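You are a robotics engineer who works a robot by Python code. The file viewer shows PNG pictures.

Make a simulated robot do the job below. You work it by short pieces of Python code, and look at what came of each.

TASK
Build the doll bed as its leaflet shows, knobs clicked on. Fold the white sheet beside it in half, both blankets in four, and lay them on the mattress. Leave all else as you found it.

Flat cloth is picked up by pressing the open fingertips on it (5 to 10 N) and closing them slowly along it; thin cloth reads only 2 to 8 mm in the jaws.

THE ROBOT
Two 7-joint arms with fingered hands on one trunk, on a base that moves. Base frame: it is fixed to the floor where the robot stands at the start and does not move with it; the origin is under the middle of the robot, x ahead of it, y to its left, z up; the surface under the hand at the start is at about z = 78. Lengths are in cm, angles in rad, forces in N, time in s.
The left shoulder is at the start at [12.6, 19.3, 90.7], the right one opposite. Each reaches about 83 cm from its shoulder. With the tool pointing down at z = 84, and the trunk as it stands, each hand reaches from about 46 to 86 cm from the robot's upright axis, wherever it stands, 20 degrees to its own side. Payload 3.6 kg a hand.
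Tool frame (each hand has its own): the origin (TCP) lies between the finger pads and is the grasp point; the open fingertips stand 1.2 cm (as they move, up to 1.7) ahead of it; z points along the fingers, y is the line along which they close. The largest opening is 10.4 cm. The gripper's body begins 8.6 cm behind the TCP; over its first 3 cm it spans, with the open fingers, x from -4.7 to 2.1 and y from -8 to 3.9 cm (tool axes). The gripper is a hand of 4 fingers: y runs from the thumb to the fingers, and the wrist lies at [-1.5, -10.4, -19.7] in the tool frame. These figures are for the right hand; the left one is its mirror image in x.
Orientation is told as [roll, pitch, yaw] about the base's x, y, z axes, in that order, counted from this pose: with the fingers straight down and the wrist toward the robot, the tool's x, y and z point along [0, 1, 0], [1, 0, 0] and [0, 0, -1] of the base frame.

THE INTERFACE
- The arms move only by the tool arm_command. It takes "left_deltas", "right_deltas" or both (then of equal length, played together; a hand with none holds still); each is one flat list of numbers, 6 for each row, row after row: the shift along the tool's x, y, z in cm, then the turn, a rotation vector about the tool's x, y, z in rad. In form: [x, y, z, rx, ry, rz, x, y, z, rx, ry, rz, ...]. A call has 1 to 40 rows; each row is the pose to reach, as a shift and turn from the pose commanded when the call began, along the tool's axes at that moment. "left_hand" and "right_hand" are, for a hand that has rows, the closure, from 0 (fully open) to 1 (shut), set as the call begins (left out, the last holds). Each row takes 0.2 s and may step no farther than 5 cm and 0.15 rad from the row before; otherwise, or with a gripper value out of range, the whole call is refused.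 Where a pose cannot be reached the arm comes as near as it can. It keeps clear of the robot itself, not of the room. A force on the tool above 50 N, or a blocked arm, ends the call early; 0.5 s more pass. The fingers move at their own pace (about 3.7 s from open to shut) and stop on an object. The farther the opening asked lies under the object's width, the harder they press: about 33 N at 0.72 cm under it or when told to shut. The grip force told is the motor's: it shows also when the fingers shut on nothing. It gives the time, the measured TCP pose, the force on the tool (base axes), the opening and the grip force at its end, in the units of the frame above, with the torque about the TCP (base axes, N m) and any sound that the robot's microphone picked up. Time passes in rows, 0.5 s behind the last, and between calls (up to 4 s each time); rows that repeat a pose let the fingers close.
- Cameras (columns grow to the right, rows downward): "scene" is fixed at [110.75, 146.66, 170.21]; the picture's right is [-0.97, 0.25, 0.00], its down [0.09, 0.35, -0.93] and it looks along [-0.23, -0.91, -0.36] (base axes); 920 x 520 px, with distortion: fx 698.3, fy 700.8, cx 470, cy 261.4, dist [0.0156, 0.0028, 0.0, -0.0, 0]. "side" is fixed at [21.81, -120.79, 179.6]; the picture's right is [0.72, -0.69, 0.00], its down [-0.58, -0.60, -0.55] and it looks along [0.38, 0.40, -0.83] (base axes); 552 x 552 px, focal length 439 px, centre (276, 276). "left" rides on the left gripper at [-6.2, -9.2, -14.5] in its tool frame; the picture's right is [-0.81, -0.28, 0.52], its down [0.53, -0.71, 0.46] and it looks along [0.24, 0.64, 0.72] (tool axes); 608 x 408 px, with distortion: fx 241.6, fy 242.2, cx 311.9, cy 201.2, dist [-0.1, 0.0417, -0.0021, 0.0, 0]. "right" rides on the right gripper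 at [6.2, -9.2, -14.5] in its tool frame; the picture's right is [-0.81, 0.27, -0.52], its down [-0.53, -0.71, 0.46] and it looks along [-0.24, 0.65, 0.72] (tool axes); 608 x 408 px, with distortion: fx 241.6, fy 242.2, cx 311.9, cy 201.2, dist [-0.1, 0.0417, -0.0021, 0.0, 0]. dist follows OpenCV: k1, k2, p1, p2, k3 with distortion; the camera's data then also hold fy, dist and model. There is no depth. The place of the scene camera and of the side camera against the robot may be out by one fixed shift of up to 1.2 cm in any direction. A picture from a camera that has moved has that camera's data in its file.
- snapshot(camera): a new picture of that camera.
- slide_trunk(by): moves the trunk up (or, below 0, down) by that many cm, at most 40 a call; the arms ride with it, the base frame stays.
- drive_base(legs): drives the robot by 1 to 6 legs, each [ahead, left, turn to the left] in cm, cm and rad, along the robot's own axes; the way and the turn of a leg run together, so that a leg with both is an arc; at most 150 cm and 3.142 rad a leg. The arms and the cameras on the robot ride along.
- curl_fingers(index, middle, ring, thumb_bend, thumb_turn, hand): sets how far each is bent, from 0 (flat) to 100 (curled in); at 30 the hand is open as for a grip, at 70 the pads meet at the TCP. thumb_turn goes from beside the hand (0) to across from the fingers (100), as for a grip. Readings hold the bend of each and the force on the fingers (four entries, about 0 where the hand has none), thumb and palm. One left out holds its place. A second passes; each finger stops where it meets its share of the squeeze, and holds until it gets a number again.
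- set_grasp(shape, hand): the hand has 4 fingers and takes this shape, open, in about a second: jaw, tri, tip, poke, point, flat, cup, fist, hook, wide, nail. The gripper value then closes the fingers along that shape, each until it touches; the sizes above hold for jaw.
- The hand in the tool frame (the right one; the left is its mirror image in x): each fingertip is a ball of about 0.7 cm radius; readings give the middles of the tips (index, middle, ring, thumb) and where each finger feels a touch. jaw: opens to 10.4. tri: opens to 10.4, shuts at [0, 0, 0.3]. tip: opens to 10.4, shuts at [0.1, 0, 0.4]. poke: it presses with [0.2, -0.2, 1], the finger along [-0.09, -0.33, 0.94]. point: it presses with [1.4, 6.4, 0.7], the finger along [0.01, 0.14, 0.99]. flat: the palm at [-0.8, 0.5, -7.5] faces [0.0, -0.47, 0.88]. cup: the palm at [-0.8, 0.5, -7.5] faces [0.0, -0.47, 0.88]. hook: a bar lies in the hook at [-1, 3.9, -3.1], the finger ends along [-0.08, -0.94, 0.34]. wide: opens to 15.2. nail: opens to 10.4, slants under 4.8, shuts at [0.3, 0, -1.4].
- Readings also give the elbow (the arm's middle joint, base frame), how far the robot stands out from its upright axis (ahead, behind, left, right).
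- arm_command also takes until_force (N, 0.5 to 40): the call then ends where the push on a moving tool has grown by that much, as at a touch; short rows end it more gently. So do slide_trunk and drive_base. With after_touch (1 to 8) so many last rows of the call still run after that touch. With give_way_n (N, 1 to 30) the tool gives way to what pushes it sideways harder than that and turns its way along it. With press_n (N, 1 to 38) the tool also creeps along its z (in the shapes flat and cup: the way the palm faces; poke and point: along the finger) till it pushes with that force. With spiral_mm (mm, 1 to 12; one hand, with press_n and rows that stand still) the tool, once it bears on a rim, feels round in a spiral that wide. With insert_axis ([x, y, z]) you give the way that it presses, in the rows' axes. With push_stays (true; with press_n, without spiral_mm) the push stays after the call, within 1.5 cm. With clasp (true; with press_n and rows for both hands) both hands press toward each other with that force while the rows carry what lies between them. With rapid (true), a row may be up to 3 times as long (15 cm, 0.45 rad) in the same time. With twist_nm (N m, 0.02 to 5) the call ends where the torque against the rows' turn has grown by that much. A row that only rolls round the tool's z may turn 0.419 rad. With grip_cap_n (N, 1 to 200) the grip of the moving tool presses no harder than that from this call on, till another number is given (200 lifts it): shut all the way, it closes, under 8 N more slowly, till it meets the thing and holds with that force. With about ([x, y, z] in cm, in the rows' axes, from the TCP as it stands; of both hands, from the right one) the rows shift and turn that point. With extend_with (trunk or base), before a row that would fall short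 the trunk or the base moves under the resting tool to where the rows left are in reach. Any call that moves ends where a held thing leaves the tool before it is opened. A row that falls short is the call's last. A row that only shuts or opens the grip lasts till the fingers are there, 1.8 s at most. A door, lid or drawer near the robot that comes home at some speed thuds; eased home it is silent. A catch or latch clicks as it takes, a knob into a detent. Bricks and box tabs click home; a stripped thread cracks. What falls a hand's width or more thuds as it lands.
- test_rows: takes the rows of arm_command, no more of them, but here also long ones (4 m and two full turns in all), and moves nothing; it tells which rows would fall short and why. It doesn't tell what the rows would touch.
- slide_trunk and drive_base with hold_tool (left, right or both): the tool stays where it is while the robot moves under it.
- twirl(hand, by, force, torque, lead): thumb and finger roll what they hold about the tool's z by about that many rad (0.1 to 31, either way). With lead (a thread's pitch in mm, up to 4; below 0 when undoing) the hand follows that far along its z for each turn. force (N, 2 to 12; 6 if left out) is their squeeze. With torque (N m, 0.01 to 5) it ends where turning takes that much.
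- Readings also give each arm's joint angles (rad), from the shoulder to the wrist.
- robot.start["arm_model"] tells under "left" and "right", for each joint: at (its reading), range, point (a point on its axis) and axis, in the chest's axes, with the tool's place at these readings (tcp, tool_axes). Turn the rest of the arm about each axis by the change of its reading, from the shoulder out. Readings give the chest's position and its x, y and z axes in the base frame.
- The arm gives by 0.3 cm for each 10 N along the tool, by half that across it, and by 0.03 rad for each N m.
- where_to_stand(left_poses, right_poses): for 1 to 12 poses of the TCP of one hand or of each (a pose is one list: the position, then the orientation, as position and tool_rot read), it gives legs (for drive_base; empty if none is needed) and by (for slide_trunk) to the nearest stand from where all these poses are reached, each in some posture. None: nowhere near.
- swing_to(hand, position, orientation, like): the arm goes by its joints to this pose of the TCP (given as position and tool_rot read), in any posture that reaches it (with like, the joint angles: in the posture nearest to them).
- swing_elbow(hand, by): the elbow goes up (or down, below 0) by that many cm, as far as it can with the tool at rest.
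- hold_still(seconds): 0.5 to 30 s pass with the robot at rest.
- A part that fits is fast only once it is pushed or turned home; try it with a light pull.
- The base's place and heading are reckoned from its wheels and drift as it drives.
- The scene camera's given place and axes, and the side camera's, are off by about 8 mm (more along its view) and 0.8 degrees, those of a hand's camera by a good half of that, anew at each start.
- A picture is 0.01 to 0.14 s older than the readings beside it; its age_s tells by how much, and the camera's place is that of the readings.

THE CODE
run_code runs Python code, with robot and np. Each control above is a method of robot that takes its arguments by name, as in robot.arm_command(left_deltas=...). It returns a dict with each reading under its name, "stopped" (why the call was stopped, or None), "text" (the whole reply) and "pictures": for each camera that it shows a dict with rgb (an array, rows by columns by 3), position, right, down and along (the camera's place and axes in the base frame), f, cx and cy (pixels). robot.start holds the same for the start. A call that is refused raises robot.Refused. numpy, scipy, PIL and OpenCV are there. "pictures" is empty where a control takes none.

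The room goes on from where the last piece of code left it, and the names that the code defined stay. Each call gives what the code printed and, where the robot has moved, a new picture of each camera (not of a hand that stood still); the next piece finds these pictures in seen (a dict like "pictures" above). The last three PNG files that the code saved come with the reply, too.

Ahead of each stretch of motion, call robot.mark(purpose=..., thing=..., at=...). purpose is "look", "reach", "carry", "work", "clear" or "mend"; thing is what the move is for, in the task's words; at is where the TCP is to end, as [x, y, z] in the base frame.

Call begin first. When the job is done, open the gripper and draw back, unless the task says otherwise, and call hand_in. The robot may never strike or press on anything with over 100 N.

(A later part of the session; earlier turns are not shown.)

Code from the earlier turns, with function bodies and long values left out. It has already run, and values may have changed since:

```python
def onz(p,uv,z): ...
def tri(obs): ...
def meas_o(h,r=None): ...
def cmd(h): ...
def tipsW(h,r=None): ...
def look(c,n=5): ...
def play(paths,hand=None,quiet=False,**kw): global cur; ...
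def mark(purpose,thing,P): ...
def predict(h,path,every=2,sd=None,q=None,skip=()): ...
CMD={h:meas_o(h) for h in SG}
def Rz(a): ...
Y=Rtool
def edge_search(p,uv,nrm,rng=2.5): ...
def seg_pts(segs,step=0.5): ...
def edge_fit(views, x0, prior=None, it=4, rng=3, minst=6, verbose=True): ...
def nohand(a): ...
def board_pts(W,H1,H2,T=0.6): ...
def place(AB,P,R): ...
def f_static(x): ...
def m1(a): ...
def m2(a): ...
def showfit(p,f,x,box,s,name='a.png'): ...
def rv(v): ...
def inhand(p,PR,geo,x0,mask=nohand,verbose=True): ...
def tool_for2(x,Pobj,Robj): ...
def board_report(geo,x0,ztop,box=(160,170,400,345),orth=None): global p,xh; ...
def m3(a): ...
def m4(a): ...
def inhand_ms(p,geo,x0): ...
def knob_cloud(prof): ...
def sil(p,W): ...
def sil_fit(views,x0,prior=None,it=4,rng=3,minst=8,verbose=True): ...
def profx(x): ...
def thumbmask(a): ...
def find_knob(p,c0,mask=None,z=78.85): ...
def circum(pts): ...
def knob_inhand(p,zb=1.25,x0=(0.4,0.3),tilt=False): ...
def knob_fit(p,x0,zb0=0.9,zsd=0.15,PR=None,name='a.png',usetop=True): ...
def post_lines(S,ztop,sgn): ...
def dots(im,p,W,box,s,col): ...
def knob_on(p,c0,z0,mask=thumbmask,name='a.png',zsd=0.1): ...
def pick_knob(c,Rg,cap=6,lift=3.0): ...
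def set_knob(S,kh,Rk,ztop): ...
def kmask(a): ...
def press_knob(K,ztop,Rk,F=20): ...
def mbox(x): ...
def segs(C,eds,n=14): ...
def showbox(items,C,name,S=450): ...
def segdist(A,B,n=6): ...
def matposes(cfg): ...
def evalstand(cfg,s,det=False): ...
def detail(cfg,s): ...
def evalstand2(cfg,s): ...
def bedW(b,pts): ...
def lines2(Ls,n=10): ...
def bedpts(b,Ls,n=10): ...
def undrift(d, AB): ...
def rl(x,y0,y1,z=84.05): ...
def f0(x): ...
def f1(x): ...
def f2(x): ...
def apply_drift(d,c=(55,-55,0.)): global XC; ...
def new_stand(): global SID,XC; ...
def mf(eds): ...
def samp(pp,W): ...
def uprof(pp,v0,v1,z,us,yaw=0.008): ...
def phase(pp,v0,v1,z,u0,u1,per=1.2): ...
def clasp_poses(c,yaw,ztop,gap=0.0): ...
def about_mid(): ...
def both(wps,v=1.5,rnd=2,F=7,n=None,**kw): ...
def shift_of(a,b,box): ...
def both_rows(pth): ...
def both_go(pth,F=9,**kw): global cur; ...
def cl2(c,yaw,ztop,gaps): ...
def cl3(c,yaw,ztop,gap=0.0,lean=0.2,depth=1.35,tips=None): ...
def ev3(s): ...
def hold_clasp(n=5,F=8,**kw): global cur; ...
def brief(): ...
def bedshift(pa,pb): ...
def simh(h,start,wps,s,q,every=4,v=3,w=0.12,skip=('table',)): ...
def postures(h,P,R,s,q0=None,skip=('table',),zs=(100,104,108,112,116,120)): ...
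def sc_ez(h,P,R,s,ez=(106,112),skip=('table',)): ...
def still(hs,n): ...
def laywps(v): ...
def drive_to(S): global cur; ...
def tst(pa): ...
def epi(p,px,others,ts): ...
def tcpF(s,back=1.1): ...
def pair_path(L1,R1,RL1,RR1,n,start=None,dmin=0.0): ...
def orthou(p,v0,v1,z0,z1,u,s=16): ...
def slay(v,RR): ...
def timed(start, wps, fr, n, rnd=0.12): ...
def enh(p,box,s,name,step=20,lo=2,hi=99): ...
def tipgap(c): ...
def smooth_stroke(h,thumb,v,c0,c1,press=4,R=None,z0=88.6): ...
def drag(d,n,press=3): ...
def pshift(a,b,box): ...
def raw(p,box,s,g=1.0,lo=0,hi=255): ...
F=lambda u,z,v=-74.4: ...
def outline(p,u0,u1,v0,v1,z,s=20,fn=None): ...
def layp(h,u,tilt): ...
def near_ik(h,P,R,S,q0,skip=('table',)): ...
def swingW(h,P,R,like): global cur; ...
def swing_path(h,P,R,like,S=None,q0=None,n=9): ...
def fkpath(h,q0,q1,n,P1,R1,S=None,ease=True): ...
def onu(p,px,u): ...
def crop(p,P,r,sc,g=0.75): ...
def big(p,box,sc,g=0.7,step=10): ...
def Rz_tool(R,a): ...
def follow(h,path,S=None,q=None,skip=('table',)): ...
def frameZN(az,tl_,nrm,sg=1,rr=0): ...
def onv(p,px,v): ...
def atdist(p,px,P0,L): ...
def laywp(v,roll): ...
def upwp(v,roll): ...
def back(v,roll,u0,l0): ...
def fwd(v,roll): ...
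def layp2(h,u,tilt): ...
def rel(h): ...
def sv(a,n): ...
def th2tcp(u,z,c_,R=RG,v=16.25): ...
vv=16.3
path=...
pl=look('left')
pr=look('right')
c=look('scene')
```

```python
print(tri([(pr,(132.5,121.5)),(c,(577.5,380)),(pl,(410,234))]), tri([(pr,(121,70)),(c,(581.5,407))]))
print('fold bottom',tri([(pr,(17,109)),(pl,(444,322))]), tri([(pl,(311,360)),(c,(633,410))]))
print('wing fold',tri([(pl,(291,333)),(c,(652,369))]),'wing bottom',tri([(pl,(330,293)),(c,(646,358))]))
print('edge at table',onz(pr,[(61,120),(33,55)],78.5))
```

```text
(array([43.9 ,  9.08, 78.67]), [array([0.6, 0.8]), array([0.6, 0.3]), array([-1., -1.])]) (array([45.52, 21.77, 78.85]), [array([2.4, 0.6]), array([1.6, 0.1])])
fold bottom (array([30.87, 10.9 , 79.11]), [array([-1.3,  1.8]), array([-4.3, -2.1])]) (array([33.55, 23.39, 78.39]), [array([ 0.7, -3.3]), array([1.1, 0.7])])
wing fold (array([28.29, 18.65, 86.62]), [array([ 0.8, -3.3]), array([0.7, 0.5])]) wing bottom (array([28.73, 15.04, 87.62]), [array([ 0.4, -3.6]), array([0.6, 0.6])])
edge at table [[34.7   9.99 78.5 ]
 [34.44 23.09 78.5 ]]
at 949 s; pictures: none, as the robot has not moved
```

```python
yw=-0.11
wps=[(np.array([37.6,15.95,86.3]),Y(-0.07,0.15)),(np.array([40.6,15.65,83.4]),Y(yw,-0.25)),(np.array([41.7,15.5,81.6]),Y(yw,-0.45))]
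path=timed(cmd('left'),wps,[.4,.78,1],20,rnd=0.12)
print(tst({'left':path}))
predict('left',path,every=4,skip=('table',))
mark('work','purple blanket',wps[-1][0])
r=play({'left':path})
_=look('scene',1)
pl=look('left'); pr=look('right'); c=look('scene')
sv(big(pl,(200,130,520,400),3,g=0.5),'a.png')
sv(big(pr,(0,0,200,160),5),'b.png')
sv(big(c,(540,330,680,440),8),'c.png')
```

```text
True
0 [33.43 16.1  88.34] [ 0.57  1.23 -0.64  2.39 -0.28 -1.03  1.45] elb [ -2.67  41.22 103.16] room 53.4 self 15.3 dq 0.04 cam [-8.9  3.1]
4 [35.62 16.02 87.27] [ 0.81  1.17 -0.67  2.29  0.2  -1.06  1.14] elb [  0.46  40.25 102.62] room 52.4 self 16.6 dq 0.13 cam [-7.8  5.3]
8 [37.94 15.92 85.97] [ 1.    1.02 -0.65  2.08  0.6  -1.21  0.81] elb [  4.57  37.66 100.7 ] room 51.4 self 15.2 dq 0.08 cam [-5.6  7.6]
12 [39.74 15.74 84.24] [ 1.14  0.85 -0.65  1.81  0.79 -1.39  0.58] elb [ 8.74 34.08 99.18] room 50.7 self 13.5 dq 0.07 cam [-3.3  8.9]
16 [41.19 15.57 82.44] [ 1.29  0.71 -0.7   1.5   0.9  -1.52  0.43] elb [12.8  30.49 99.49] room 50.4 self 12.1 dq 0.08 cam [-1.5  9.4]
19 [41.7 15.5 81.6] [ 1.36  0.66 -0.75  1.35  0.94 -1.55  0.37] elb [ 14.5   28.98 100.19] room 50.3 self 11.6 dq 0.02 cam [-0.9  9.4]
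t 953.5 stopped: None | trunk 23.9
 left P [41.69 15.44 81.53] rpy [-0.052  0.449 -0.126] F [-0.23 -0.45 -0.4 ] Tq [ 0.04 -0.02  0.01] w 0.00 g 10.0 ff [0.0, 0.0, 0.1, 0.0, 0.0, 0.1]
   q [ 1.44  0.71 -0.87  1.4   1.02 -1.51  0.43] elb [ 15.07  30.48 101.3 ] camfore [-1.6  9.3]
  > left joints allow a turn about the tool's z of: [1.222, -1.745]
  > stops so far: 1
at 954 s; pictures: scene, left, side, a.png, b.png, c.png
```

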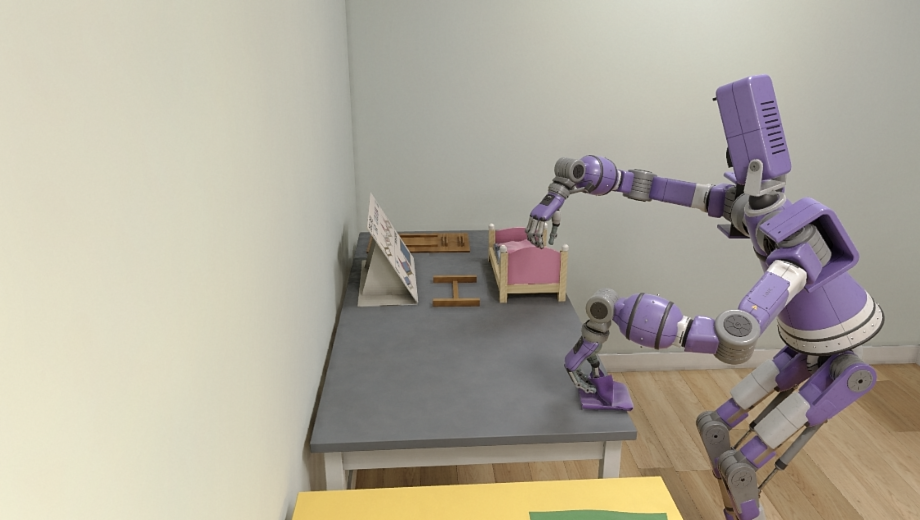

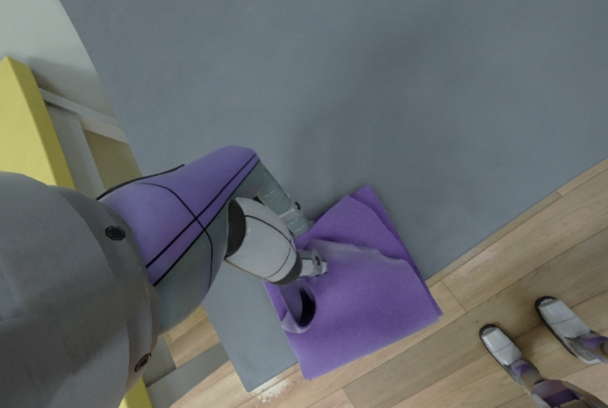

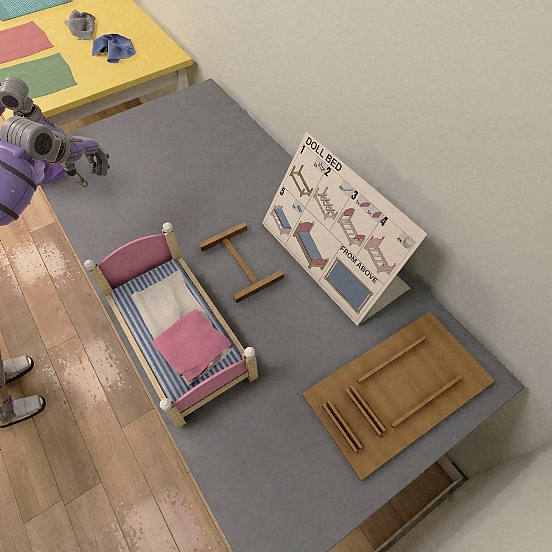

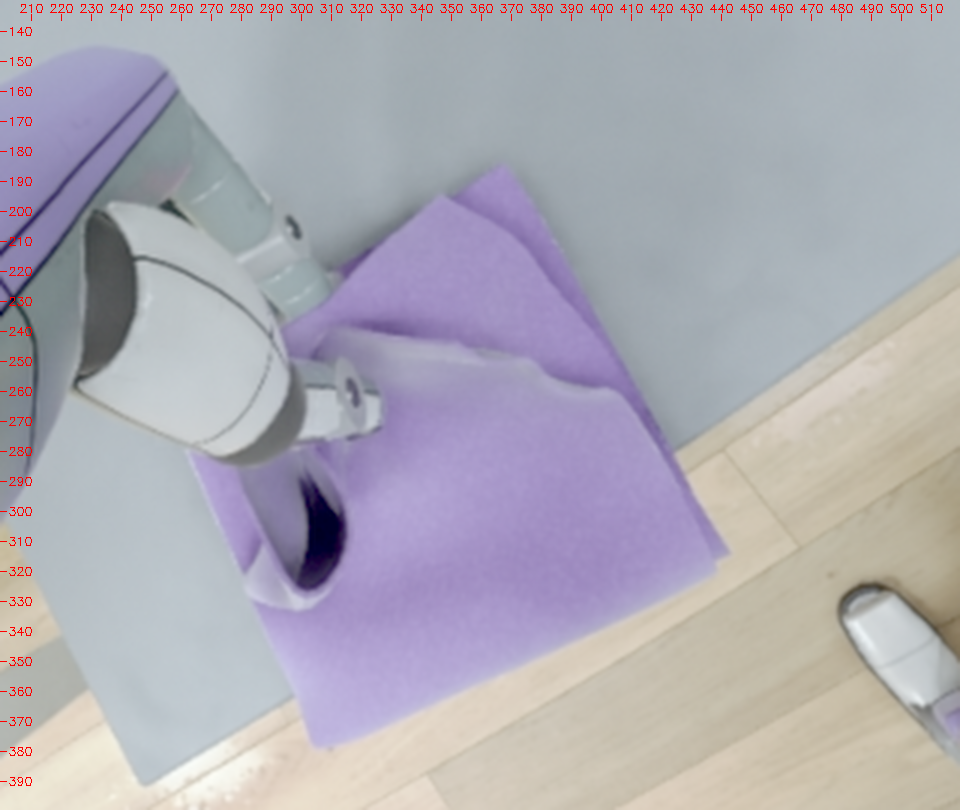

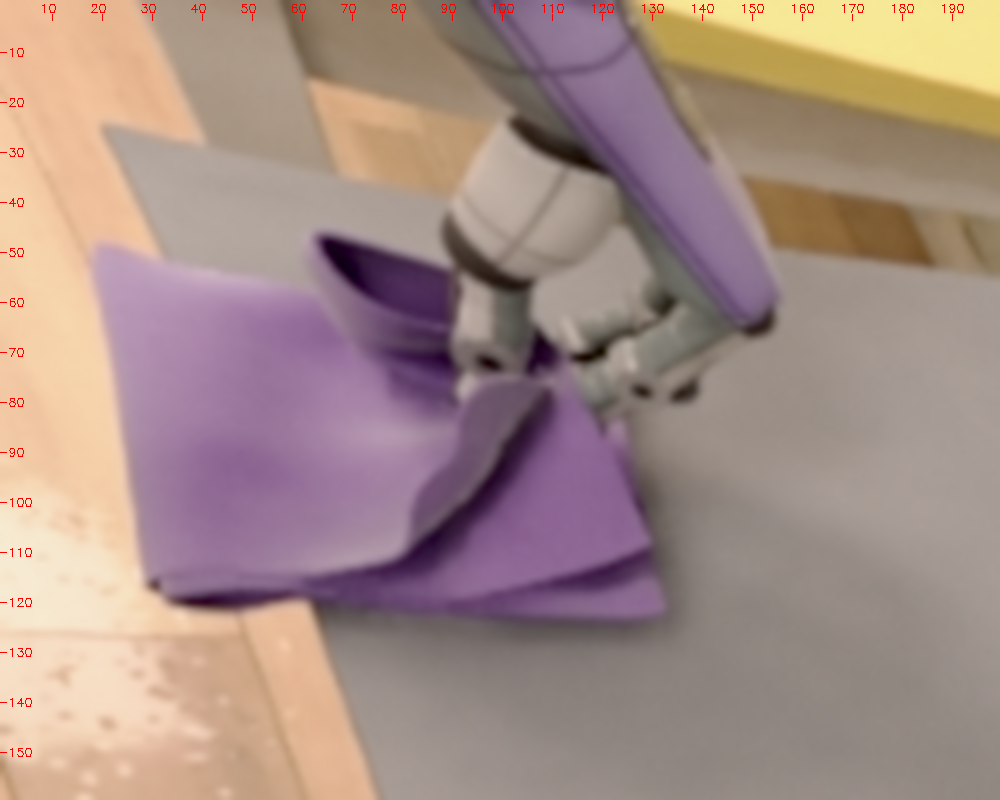

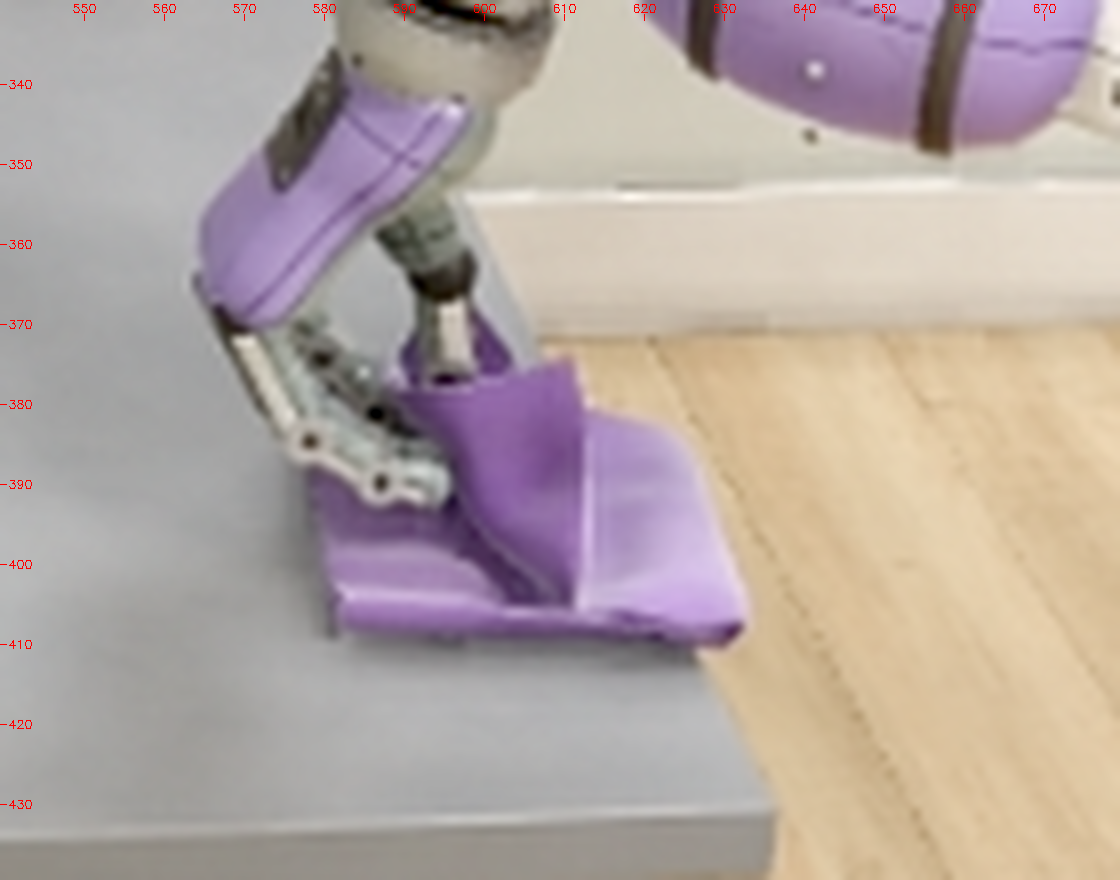

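```python
P0=np.array([41.7,15.5,81.6]); d=np.array([np.cos(yw),np.sin(yw),0]); up=np.array([0,0,1.])
seq=[(0,.05,-.45),(.1,.15,-.44),(.3,.25,-.41),(.7,.35,-.37),(1.2,.35,-.31),(1.9,.25,-.24),(2.6,.1,-.17),(3.3,-.1,-.10),(4.0,-.25,-.04),(4.7,-.35,0),(5.4,-.25,.02),(5.9,.5,.04),(6.0,2.0,.07),(5.5,4.1,.12),(4.5,6.0,.18),(3.4,7.0,.24)]
path=[(P0+a*d+b*up,Y(yw,l)) for a,b,l in seq]
print(tst({'left':path}))
mark('clear','purple blanket',path[-1][0])
r=play({'left':path},{'left':0.64})
_=look('scene',1)
pl=look('left'); pr=look('right'); c=look('scene')
sv(big(pl,(200,160,520,408),3,g=0.5),'a.png')
sv(big(pr,(0,0,200,160),5),'b.png')
sv(big(c,(540,330,680,440),8),'c.png')
```

```text
True
t 958.1 stopped: None | trunk 23.8
 left P [45.15 15.04 88.59] rpy [ 0.021 -0.237 -0.115] F [ 0.05 -0.3  -0.4 ] Tq [ 0.01 -0.02  0.01] w 3.75 g 0.0 ff [0.0, 0.0, 0.0, 0.0, 0.0, 0.0]
   q [ 1.21  0.94 -0.75  1.93  0.55 -1.1   0.76] elb [  8.63  36.19 100.9 ] camfore [-5.6  7.6]
  > left joints allow a turn about the tool's z of: [3.316, -2.269]
  > stops so far: 1
at 958 s; pictures: scene, left, side, a.png, b.png, c.png
```

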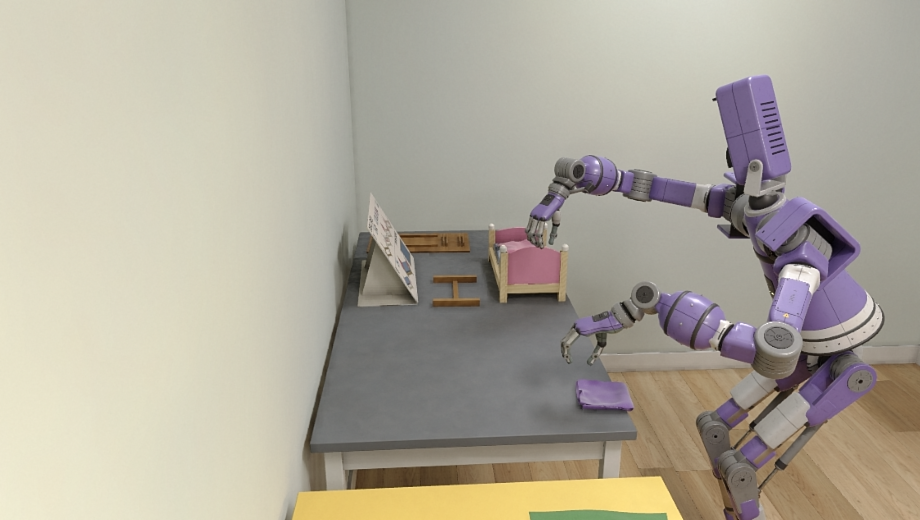

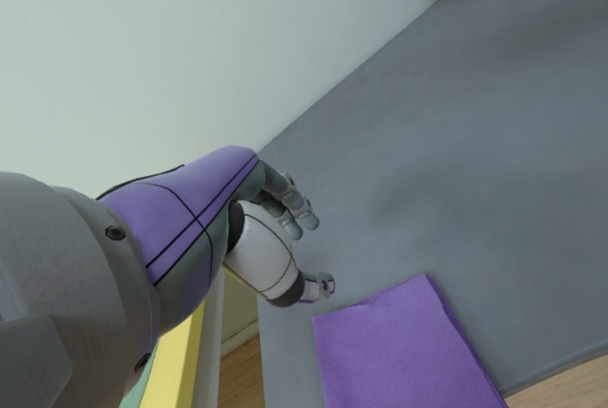

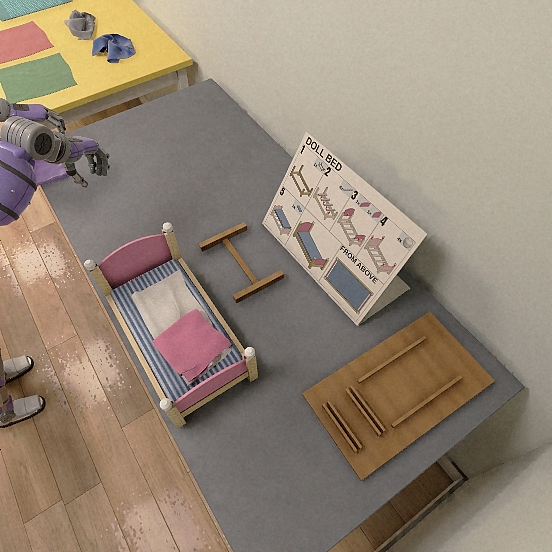

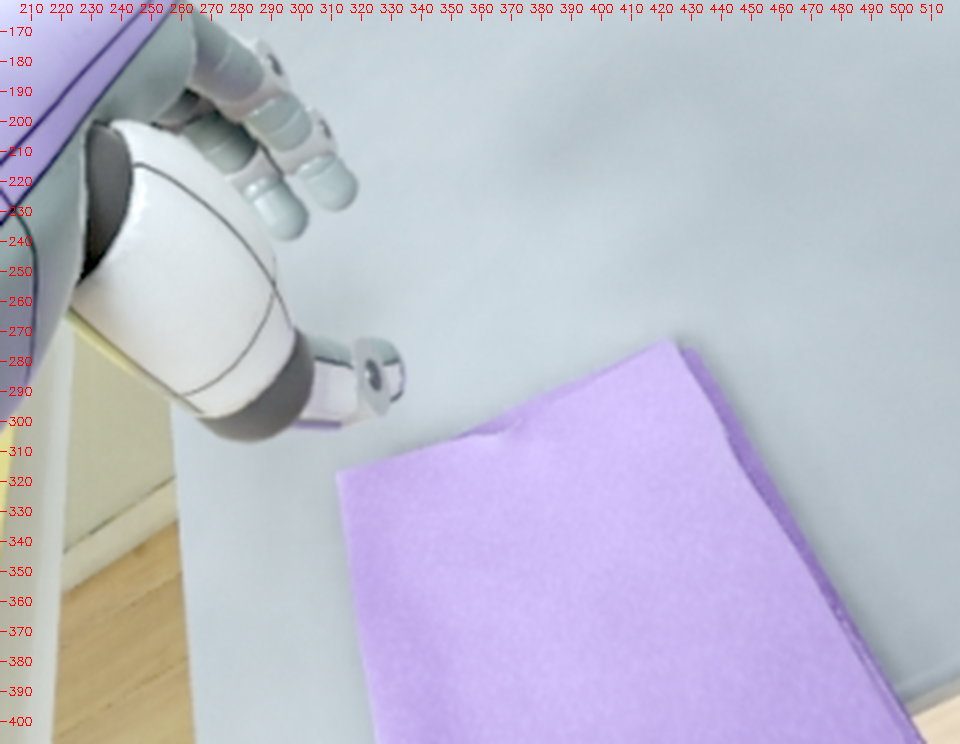

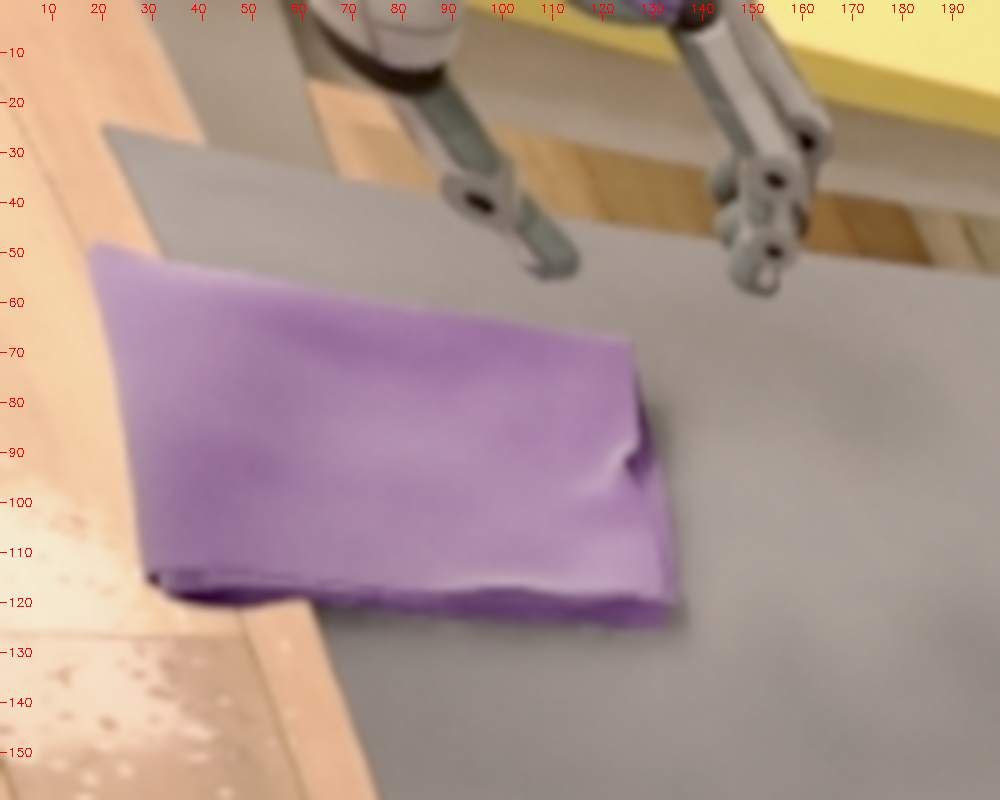

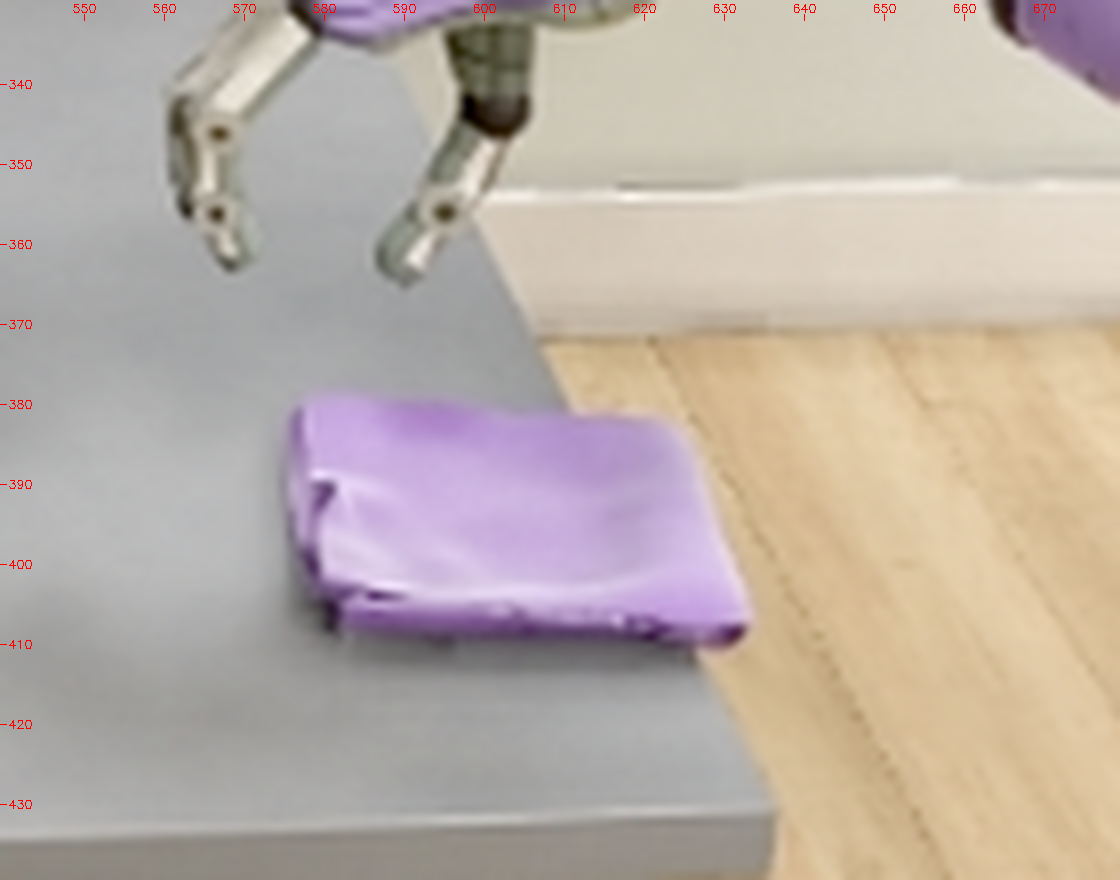

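```python
a=tri([(pr,(29,115)),(c,(624,383))]); b=tri([(pr,(18,49)),(c,(633,408))])
e=tri([(pr,(133,119)),(c,(577.5,379.5)),(pl,(423,273))]); f=tri([(pr,(126,67)),(c,(580,402)),(pl,(313,317))])
for x in (a,b,e,f): print(x)
print(onv(pr,[(45,121.5),(29,115),(35,113)],10.3))
print(onv(c,[(628,410),(633,408)],22.8))
```

```text
(array([32.08, 10.71, 78.46]), [array([3.6, 0.8]), array([ 1.2, -0.2])])
(array([33.52, 23.07, 78.97]), [array([3.1, 1.1]), array([ 1. , -0.2])])
(array([44.02,  9.38, 79.05]), [array([0.2, 0.3]), array([0.5, 0.1]), array([-0.8, -1. ])])
(array([46.01, 21.28, 79.93]), [array([0.8, 0.8]), array([0.9, 0.1]), array([-1.1, -1. ])])
[[32.99 10.3  77.78]
 [31.85 10.3  79.04]
 [32.48 10.3  79.48]]
[[34.85 22.8  78.26]
 [33.67 22.8  78.76]]
at 958 s; pictures: none, as the robot has not moved
```

```python
CMD['left']=meas_o('left')
yw=-0.12; RG2=Y(yw,1.35)
def L(u,z): return np.array([u,16.4+(u-35.3)*np.tan(yw),z])
wps=[(L(37.5,87.8),Y(yw,.62)),(L(31.2,85),Y(yw,1.08)),(L(29.8,81.2),Y(yw,1.3)),(L(30.7,78.7),RG2),(L(34.15,78.7),RG2),(L(34.2,82.1),RG2)]
path=timed(cmd('left'),wps,[.2,.42,.56,.66,.83,1],30,rnd=0.06)
print(tst({'left':path}))
print([np.round(p[0]+p[1]@np.array([0,-3.1,.3]),1)[[0,2]].tolist() for p in path[10:]])
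mark('reach','purple blanket',wps[-1][0])
r=play({'left':path},{'left':0.55})
print(tipsW('left'))
_=look('scene',1)
pl=look('left'); pr=look('right'); c=look('scene')
sv(big(pl,(200,130,470,360),4,g=0.5),'a.png')
sv(big(pr,(0,0,200,160),5),'b.png')
sv(big(c,(560,330,700,440),8),'c.png')
```

```text
True
[[31.6, 83.3], [30.8, 82.7], [30.1, 81.9], [29.8, 80.9], [29.6, 79.8], [29.4, 78.8], [29.5, 77.8], [29.8, 76.8], [30.3, 75.9], [30.9, 75.6], [31.7, 75.6], [32.5, 75.6], [33.2, 75.6], [33.7, 75.9], [33.8, 76.6], [33.8, 77.4], [33.8, 78.1], [33.8, 78.6], [33.8, 78.9], [33.8, 79.0]]
t 964.4 stopped: None | trunk 23.8
 left P [34.2  16.57 82.11] rpy [ 0.501 -1.316 -0.516] F [ 0.15 -0.28 -0.6 ] Tq [-0.03 -0.06  0.04] w 4.62 g 0.0 ff [0.1, 0.0, 0.0, 0.1, 0.1, 0.0]
   q [ 0.36  0.79 -0.66  1.72 -1.96 -1.06  2.38] elb [-7.31 33.92 91.6 ] camfore [-8.5  4.3]
  > left joints allow a turn about the tool's z of: [2.967, -4.014]
  > stops so far: 1
[[35.25 15.6  84.81]
 [35.24 17.24 85.08]
 [35.   18.95 85.48]
 [33.77 16.96 78.94]]
at 964 s; pictures: scene, left, side, a.png, b.png, c.png
```

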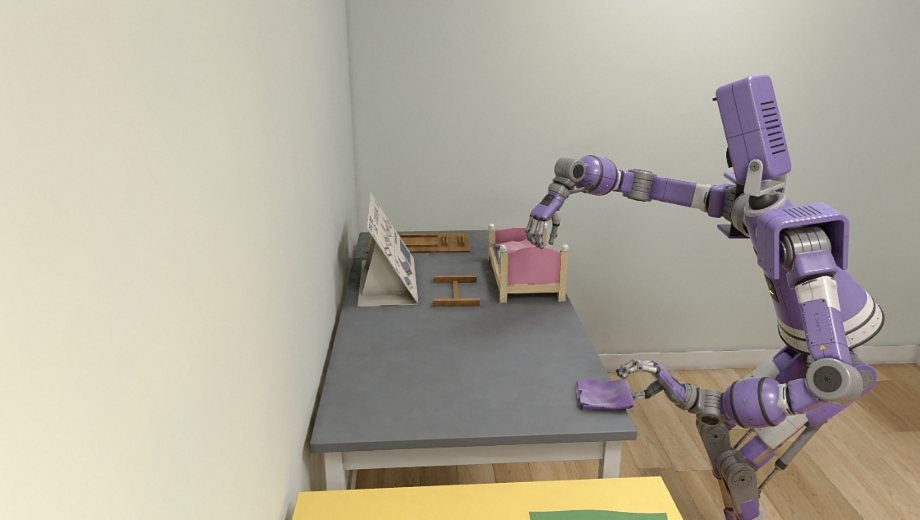

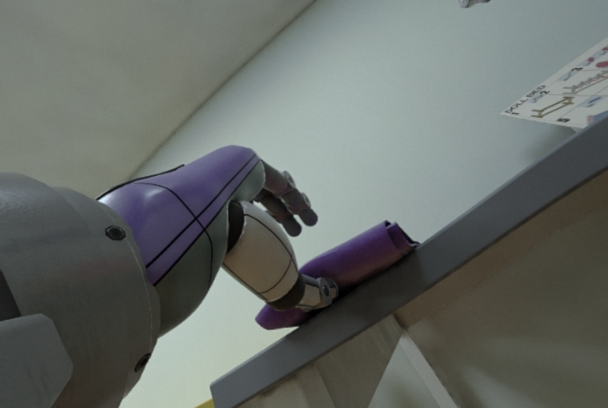

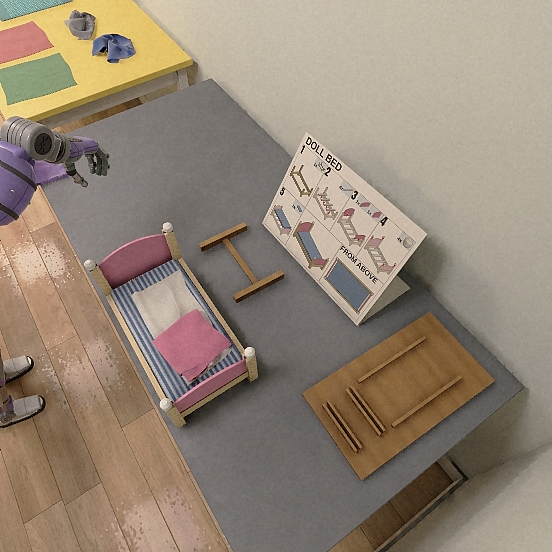

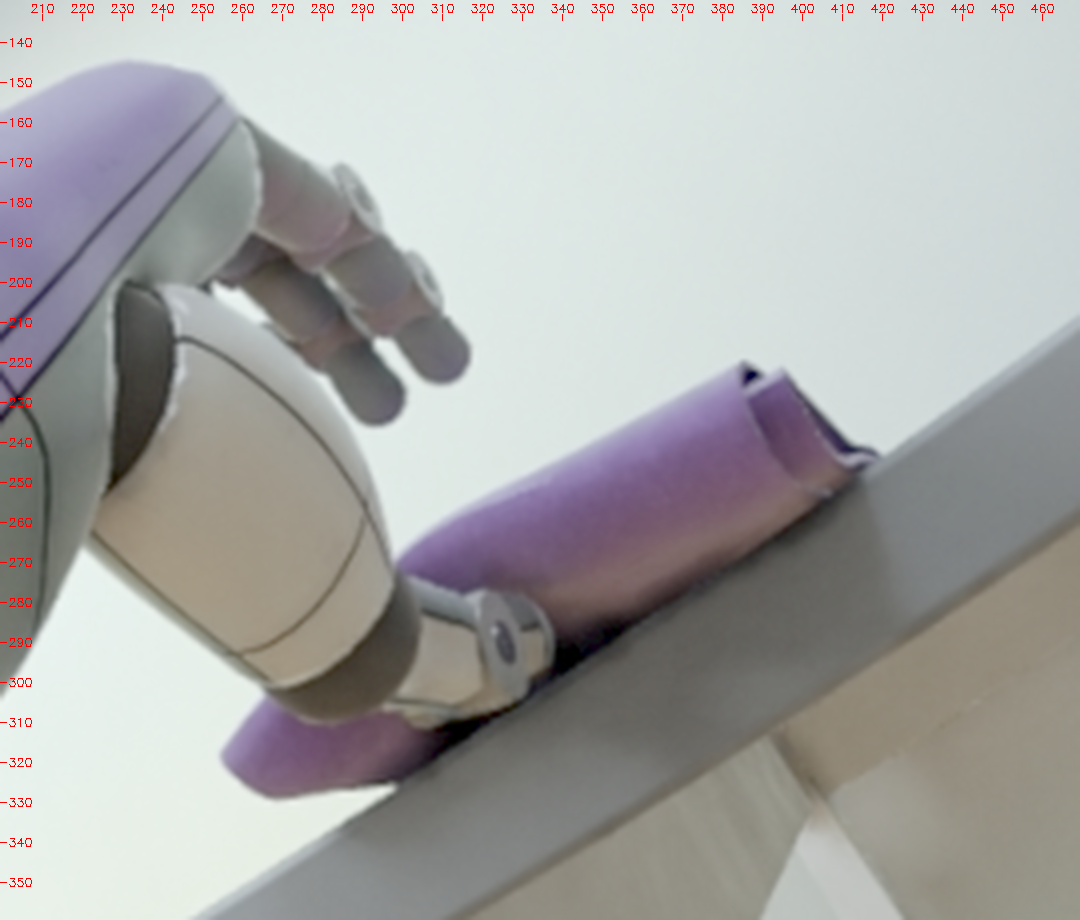

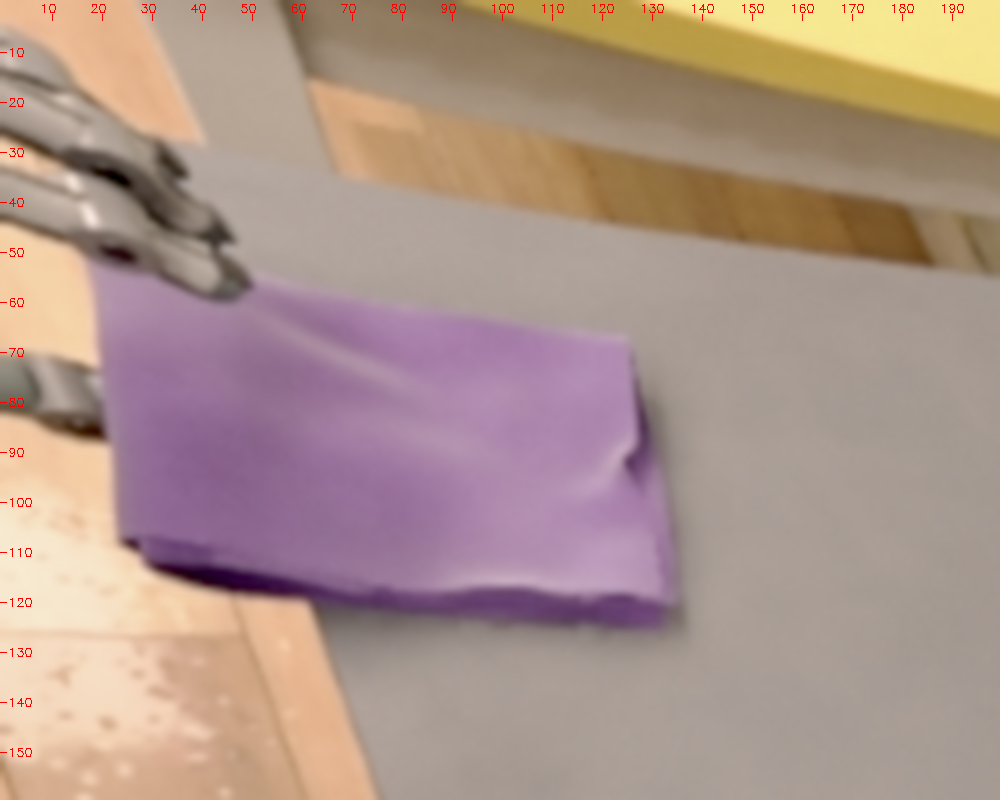

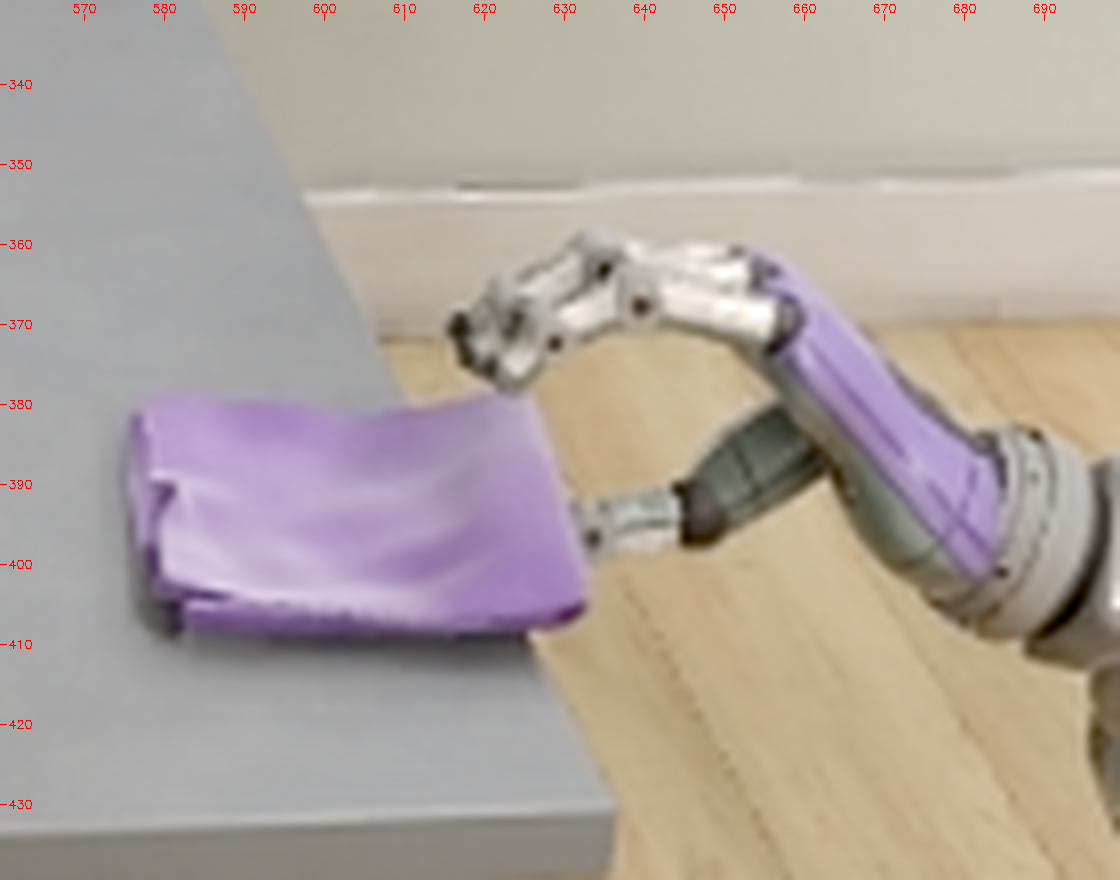

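```python
CMD['left']=meas_o('left')
RG3=Rz(yw)@Y(0,1.35)
print(np.round(RG3,2))
path=timed(cmd('left'),[(L(34.9,82.3)+[0,.15,0],RG3),(L(35.2,81.9)+[0,.15,0],RG3),(L(35.2,81.5)+[0,.15,0],RG3),(L(35.2,81.5)+[0,.15,0],RG3)],[.33,.55,.8,1],13,rnd=0.06)
print(tst({'left':path}))
mark('reach','purple blanket',path[-1][0])
r=play({'left':path},{'left':1.0},grip_cap_n=10)
print(tipsW('left'))
_=look('scene',1)
pl=look('left'); pr=look('right'); c=look('scene')
sv(big(pl,(200,130,470,360),4,g=0.5),'a.png')
sv(big(pr,(0,0,200,160),5),'b.png')
sv(big(c,(560,330,700,440),8),'c.png')
```

```text
[[ 0.12  0.22  0.97]
 [ 0.99 -0.03 -0.12]
 [ 0.    0.98 -0.22]]
True
t 967.1 stopped: None | trunk 23.8
 left P [35.18 16.63 81.47] rpy [-0.01  -1.347 -0.103] F [-0.16 -0.23 -0.7 ] Tq [-0.04 -0.07  0.04] w 0.00 g 9.8 ff [0.0, 0.0, 0.0, 0.0, 0.0, 0.0]
   q [ 0.41  0.8  -0.7   1.64 -1.99 -1.07  2.6 ] elb [-6.01 34.04 91.7 ] camfore [-7.5  5.7]
  > left_mean force: [-0.22, -0.15, -0.64]
  > right_mean force: [0.16, 0.22, 1.19]
  > left joints allow a turn about the tool's z of: [3.142, -4.014]
  > stops so far: 1
[[35.57 16.03 81.67]
 [35.94 17.65 81.68]
 [35.66 19.41 81.43]
 [35.46 16.73 80.14]]
at 967 s; pictures: scene, left, side, a.png, b.png, c.png
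```

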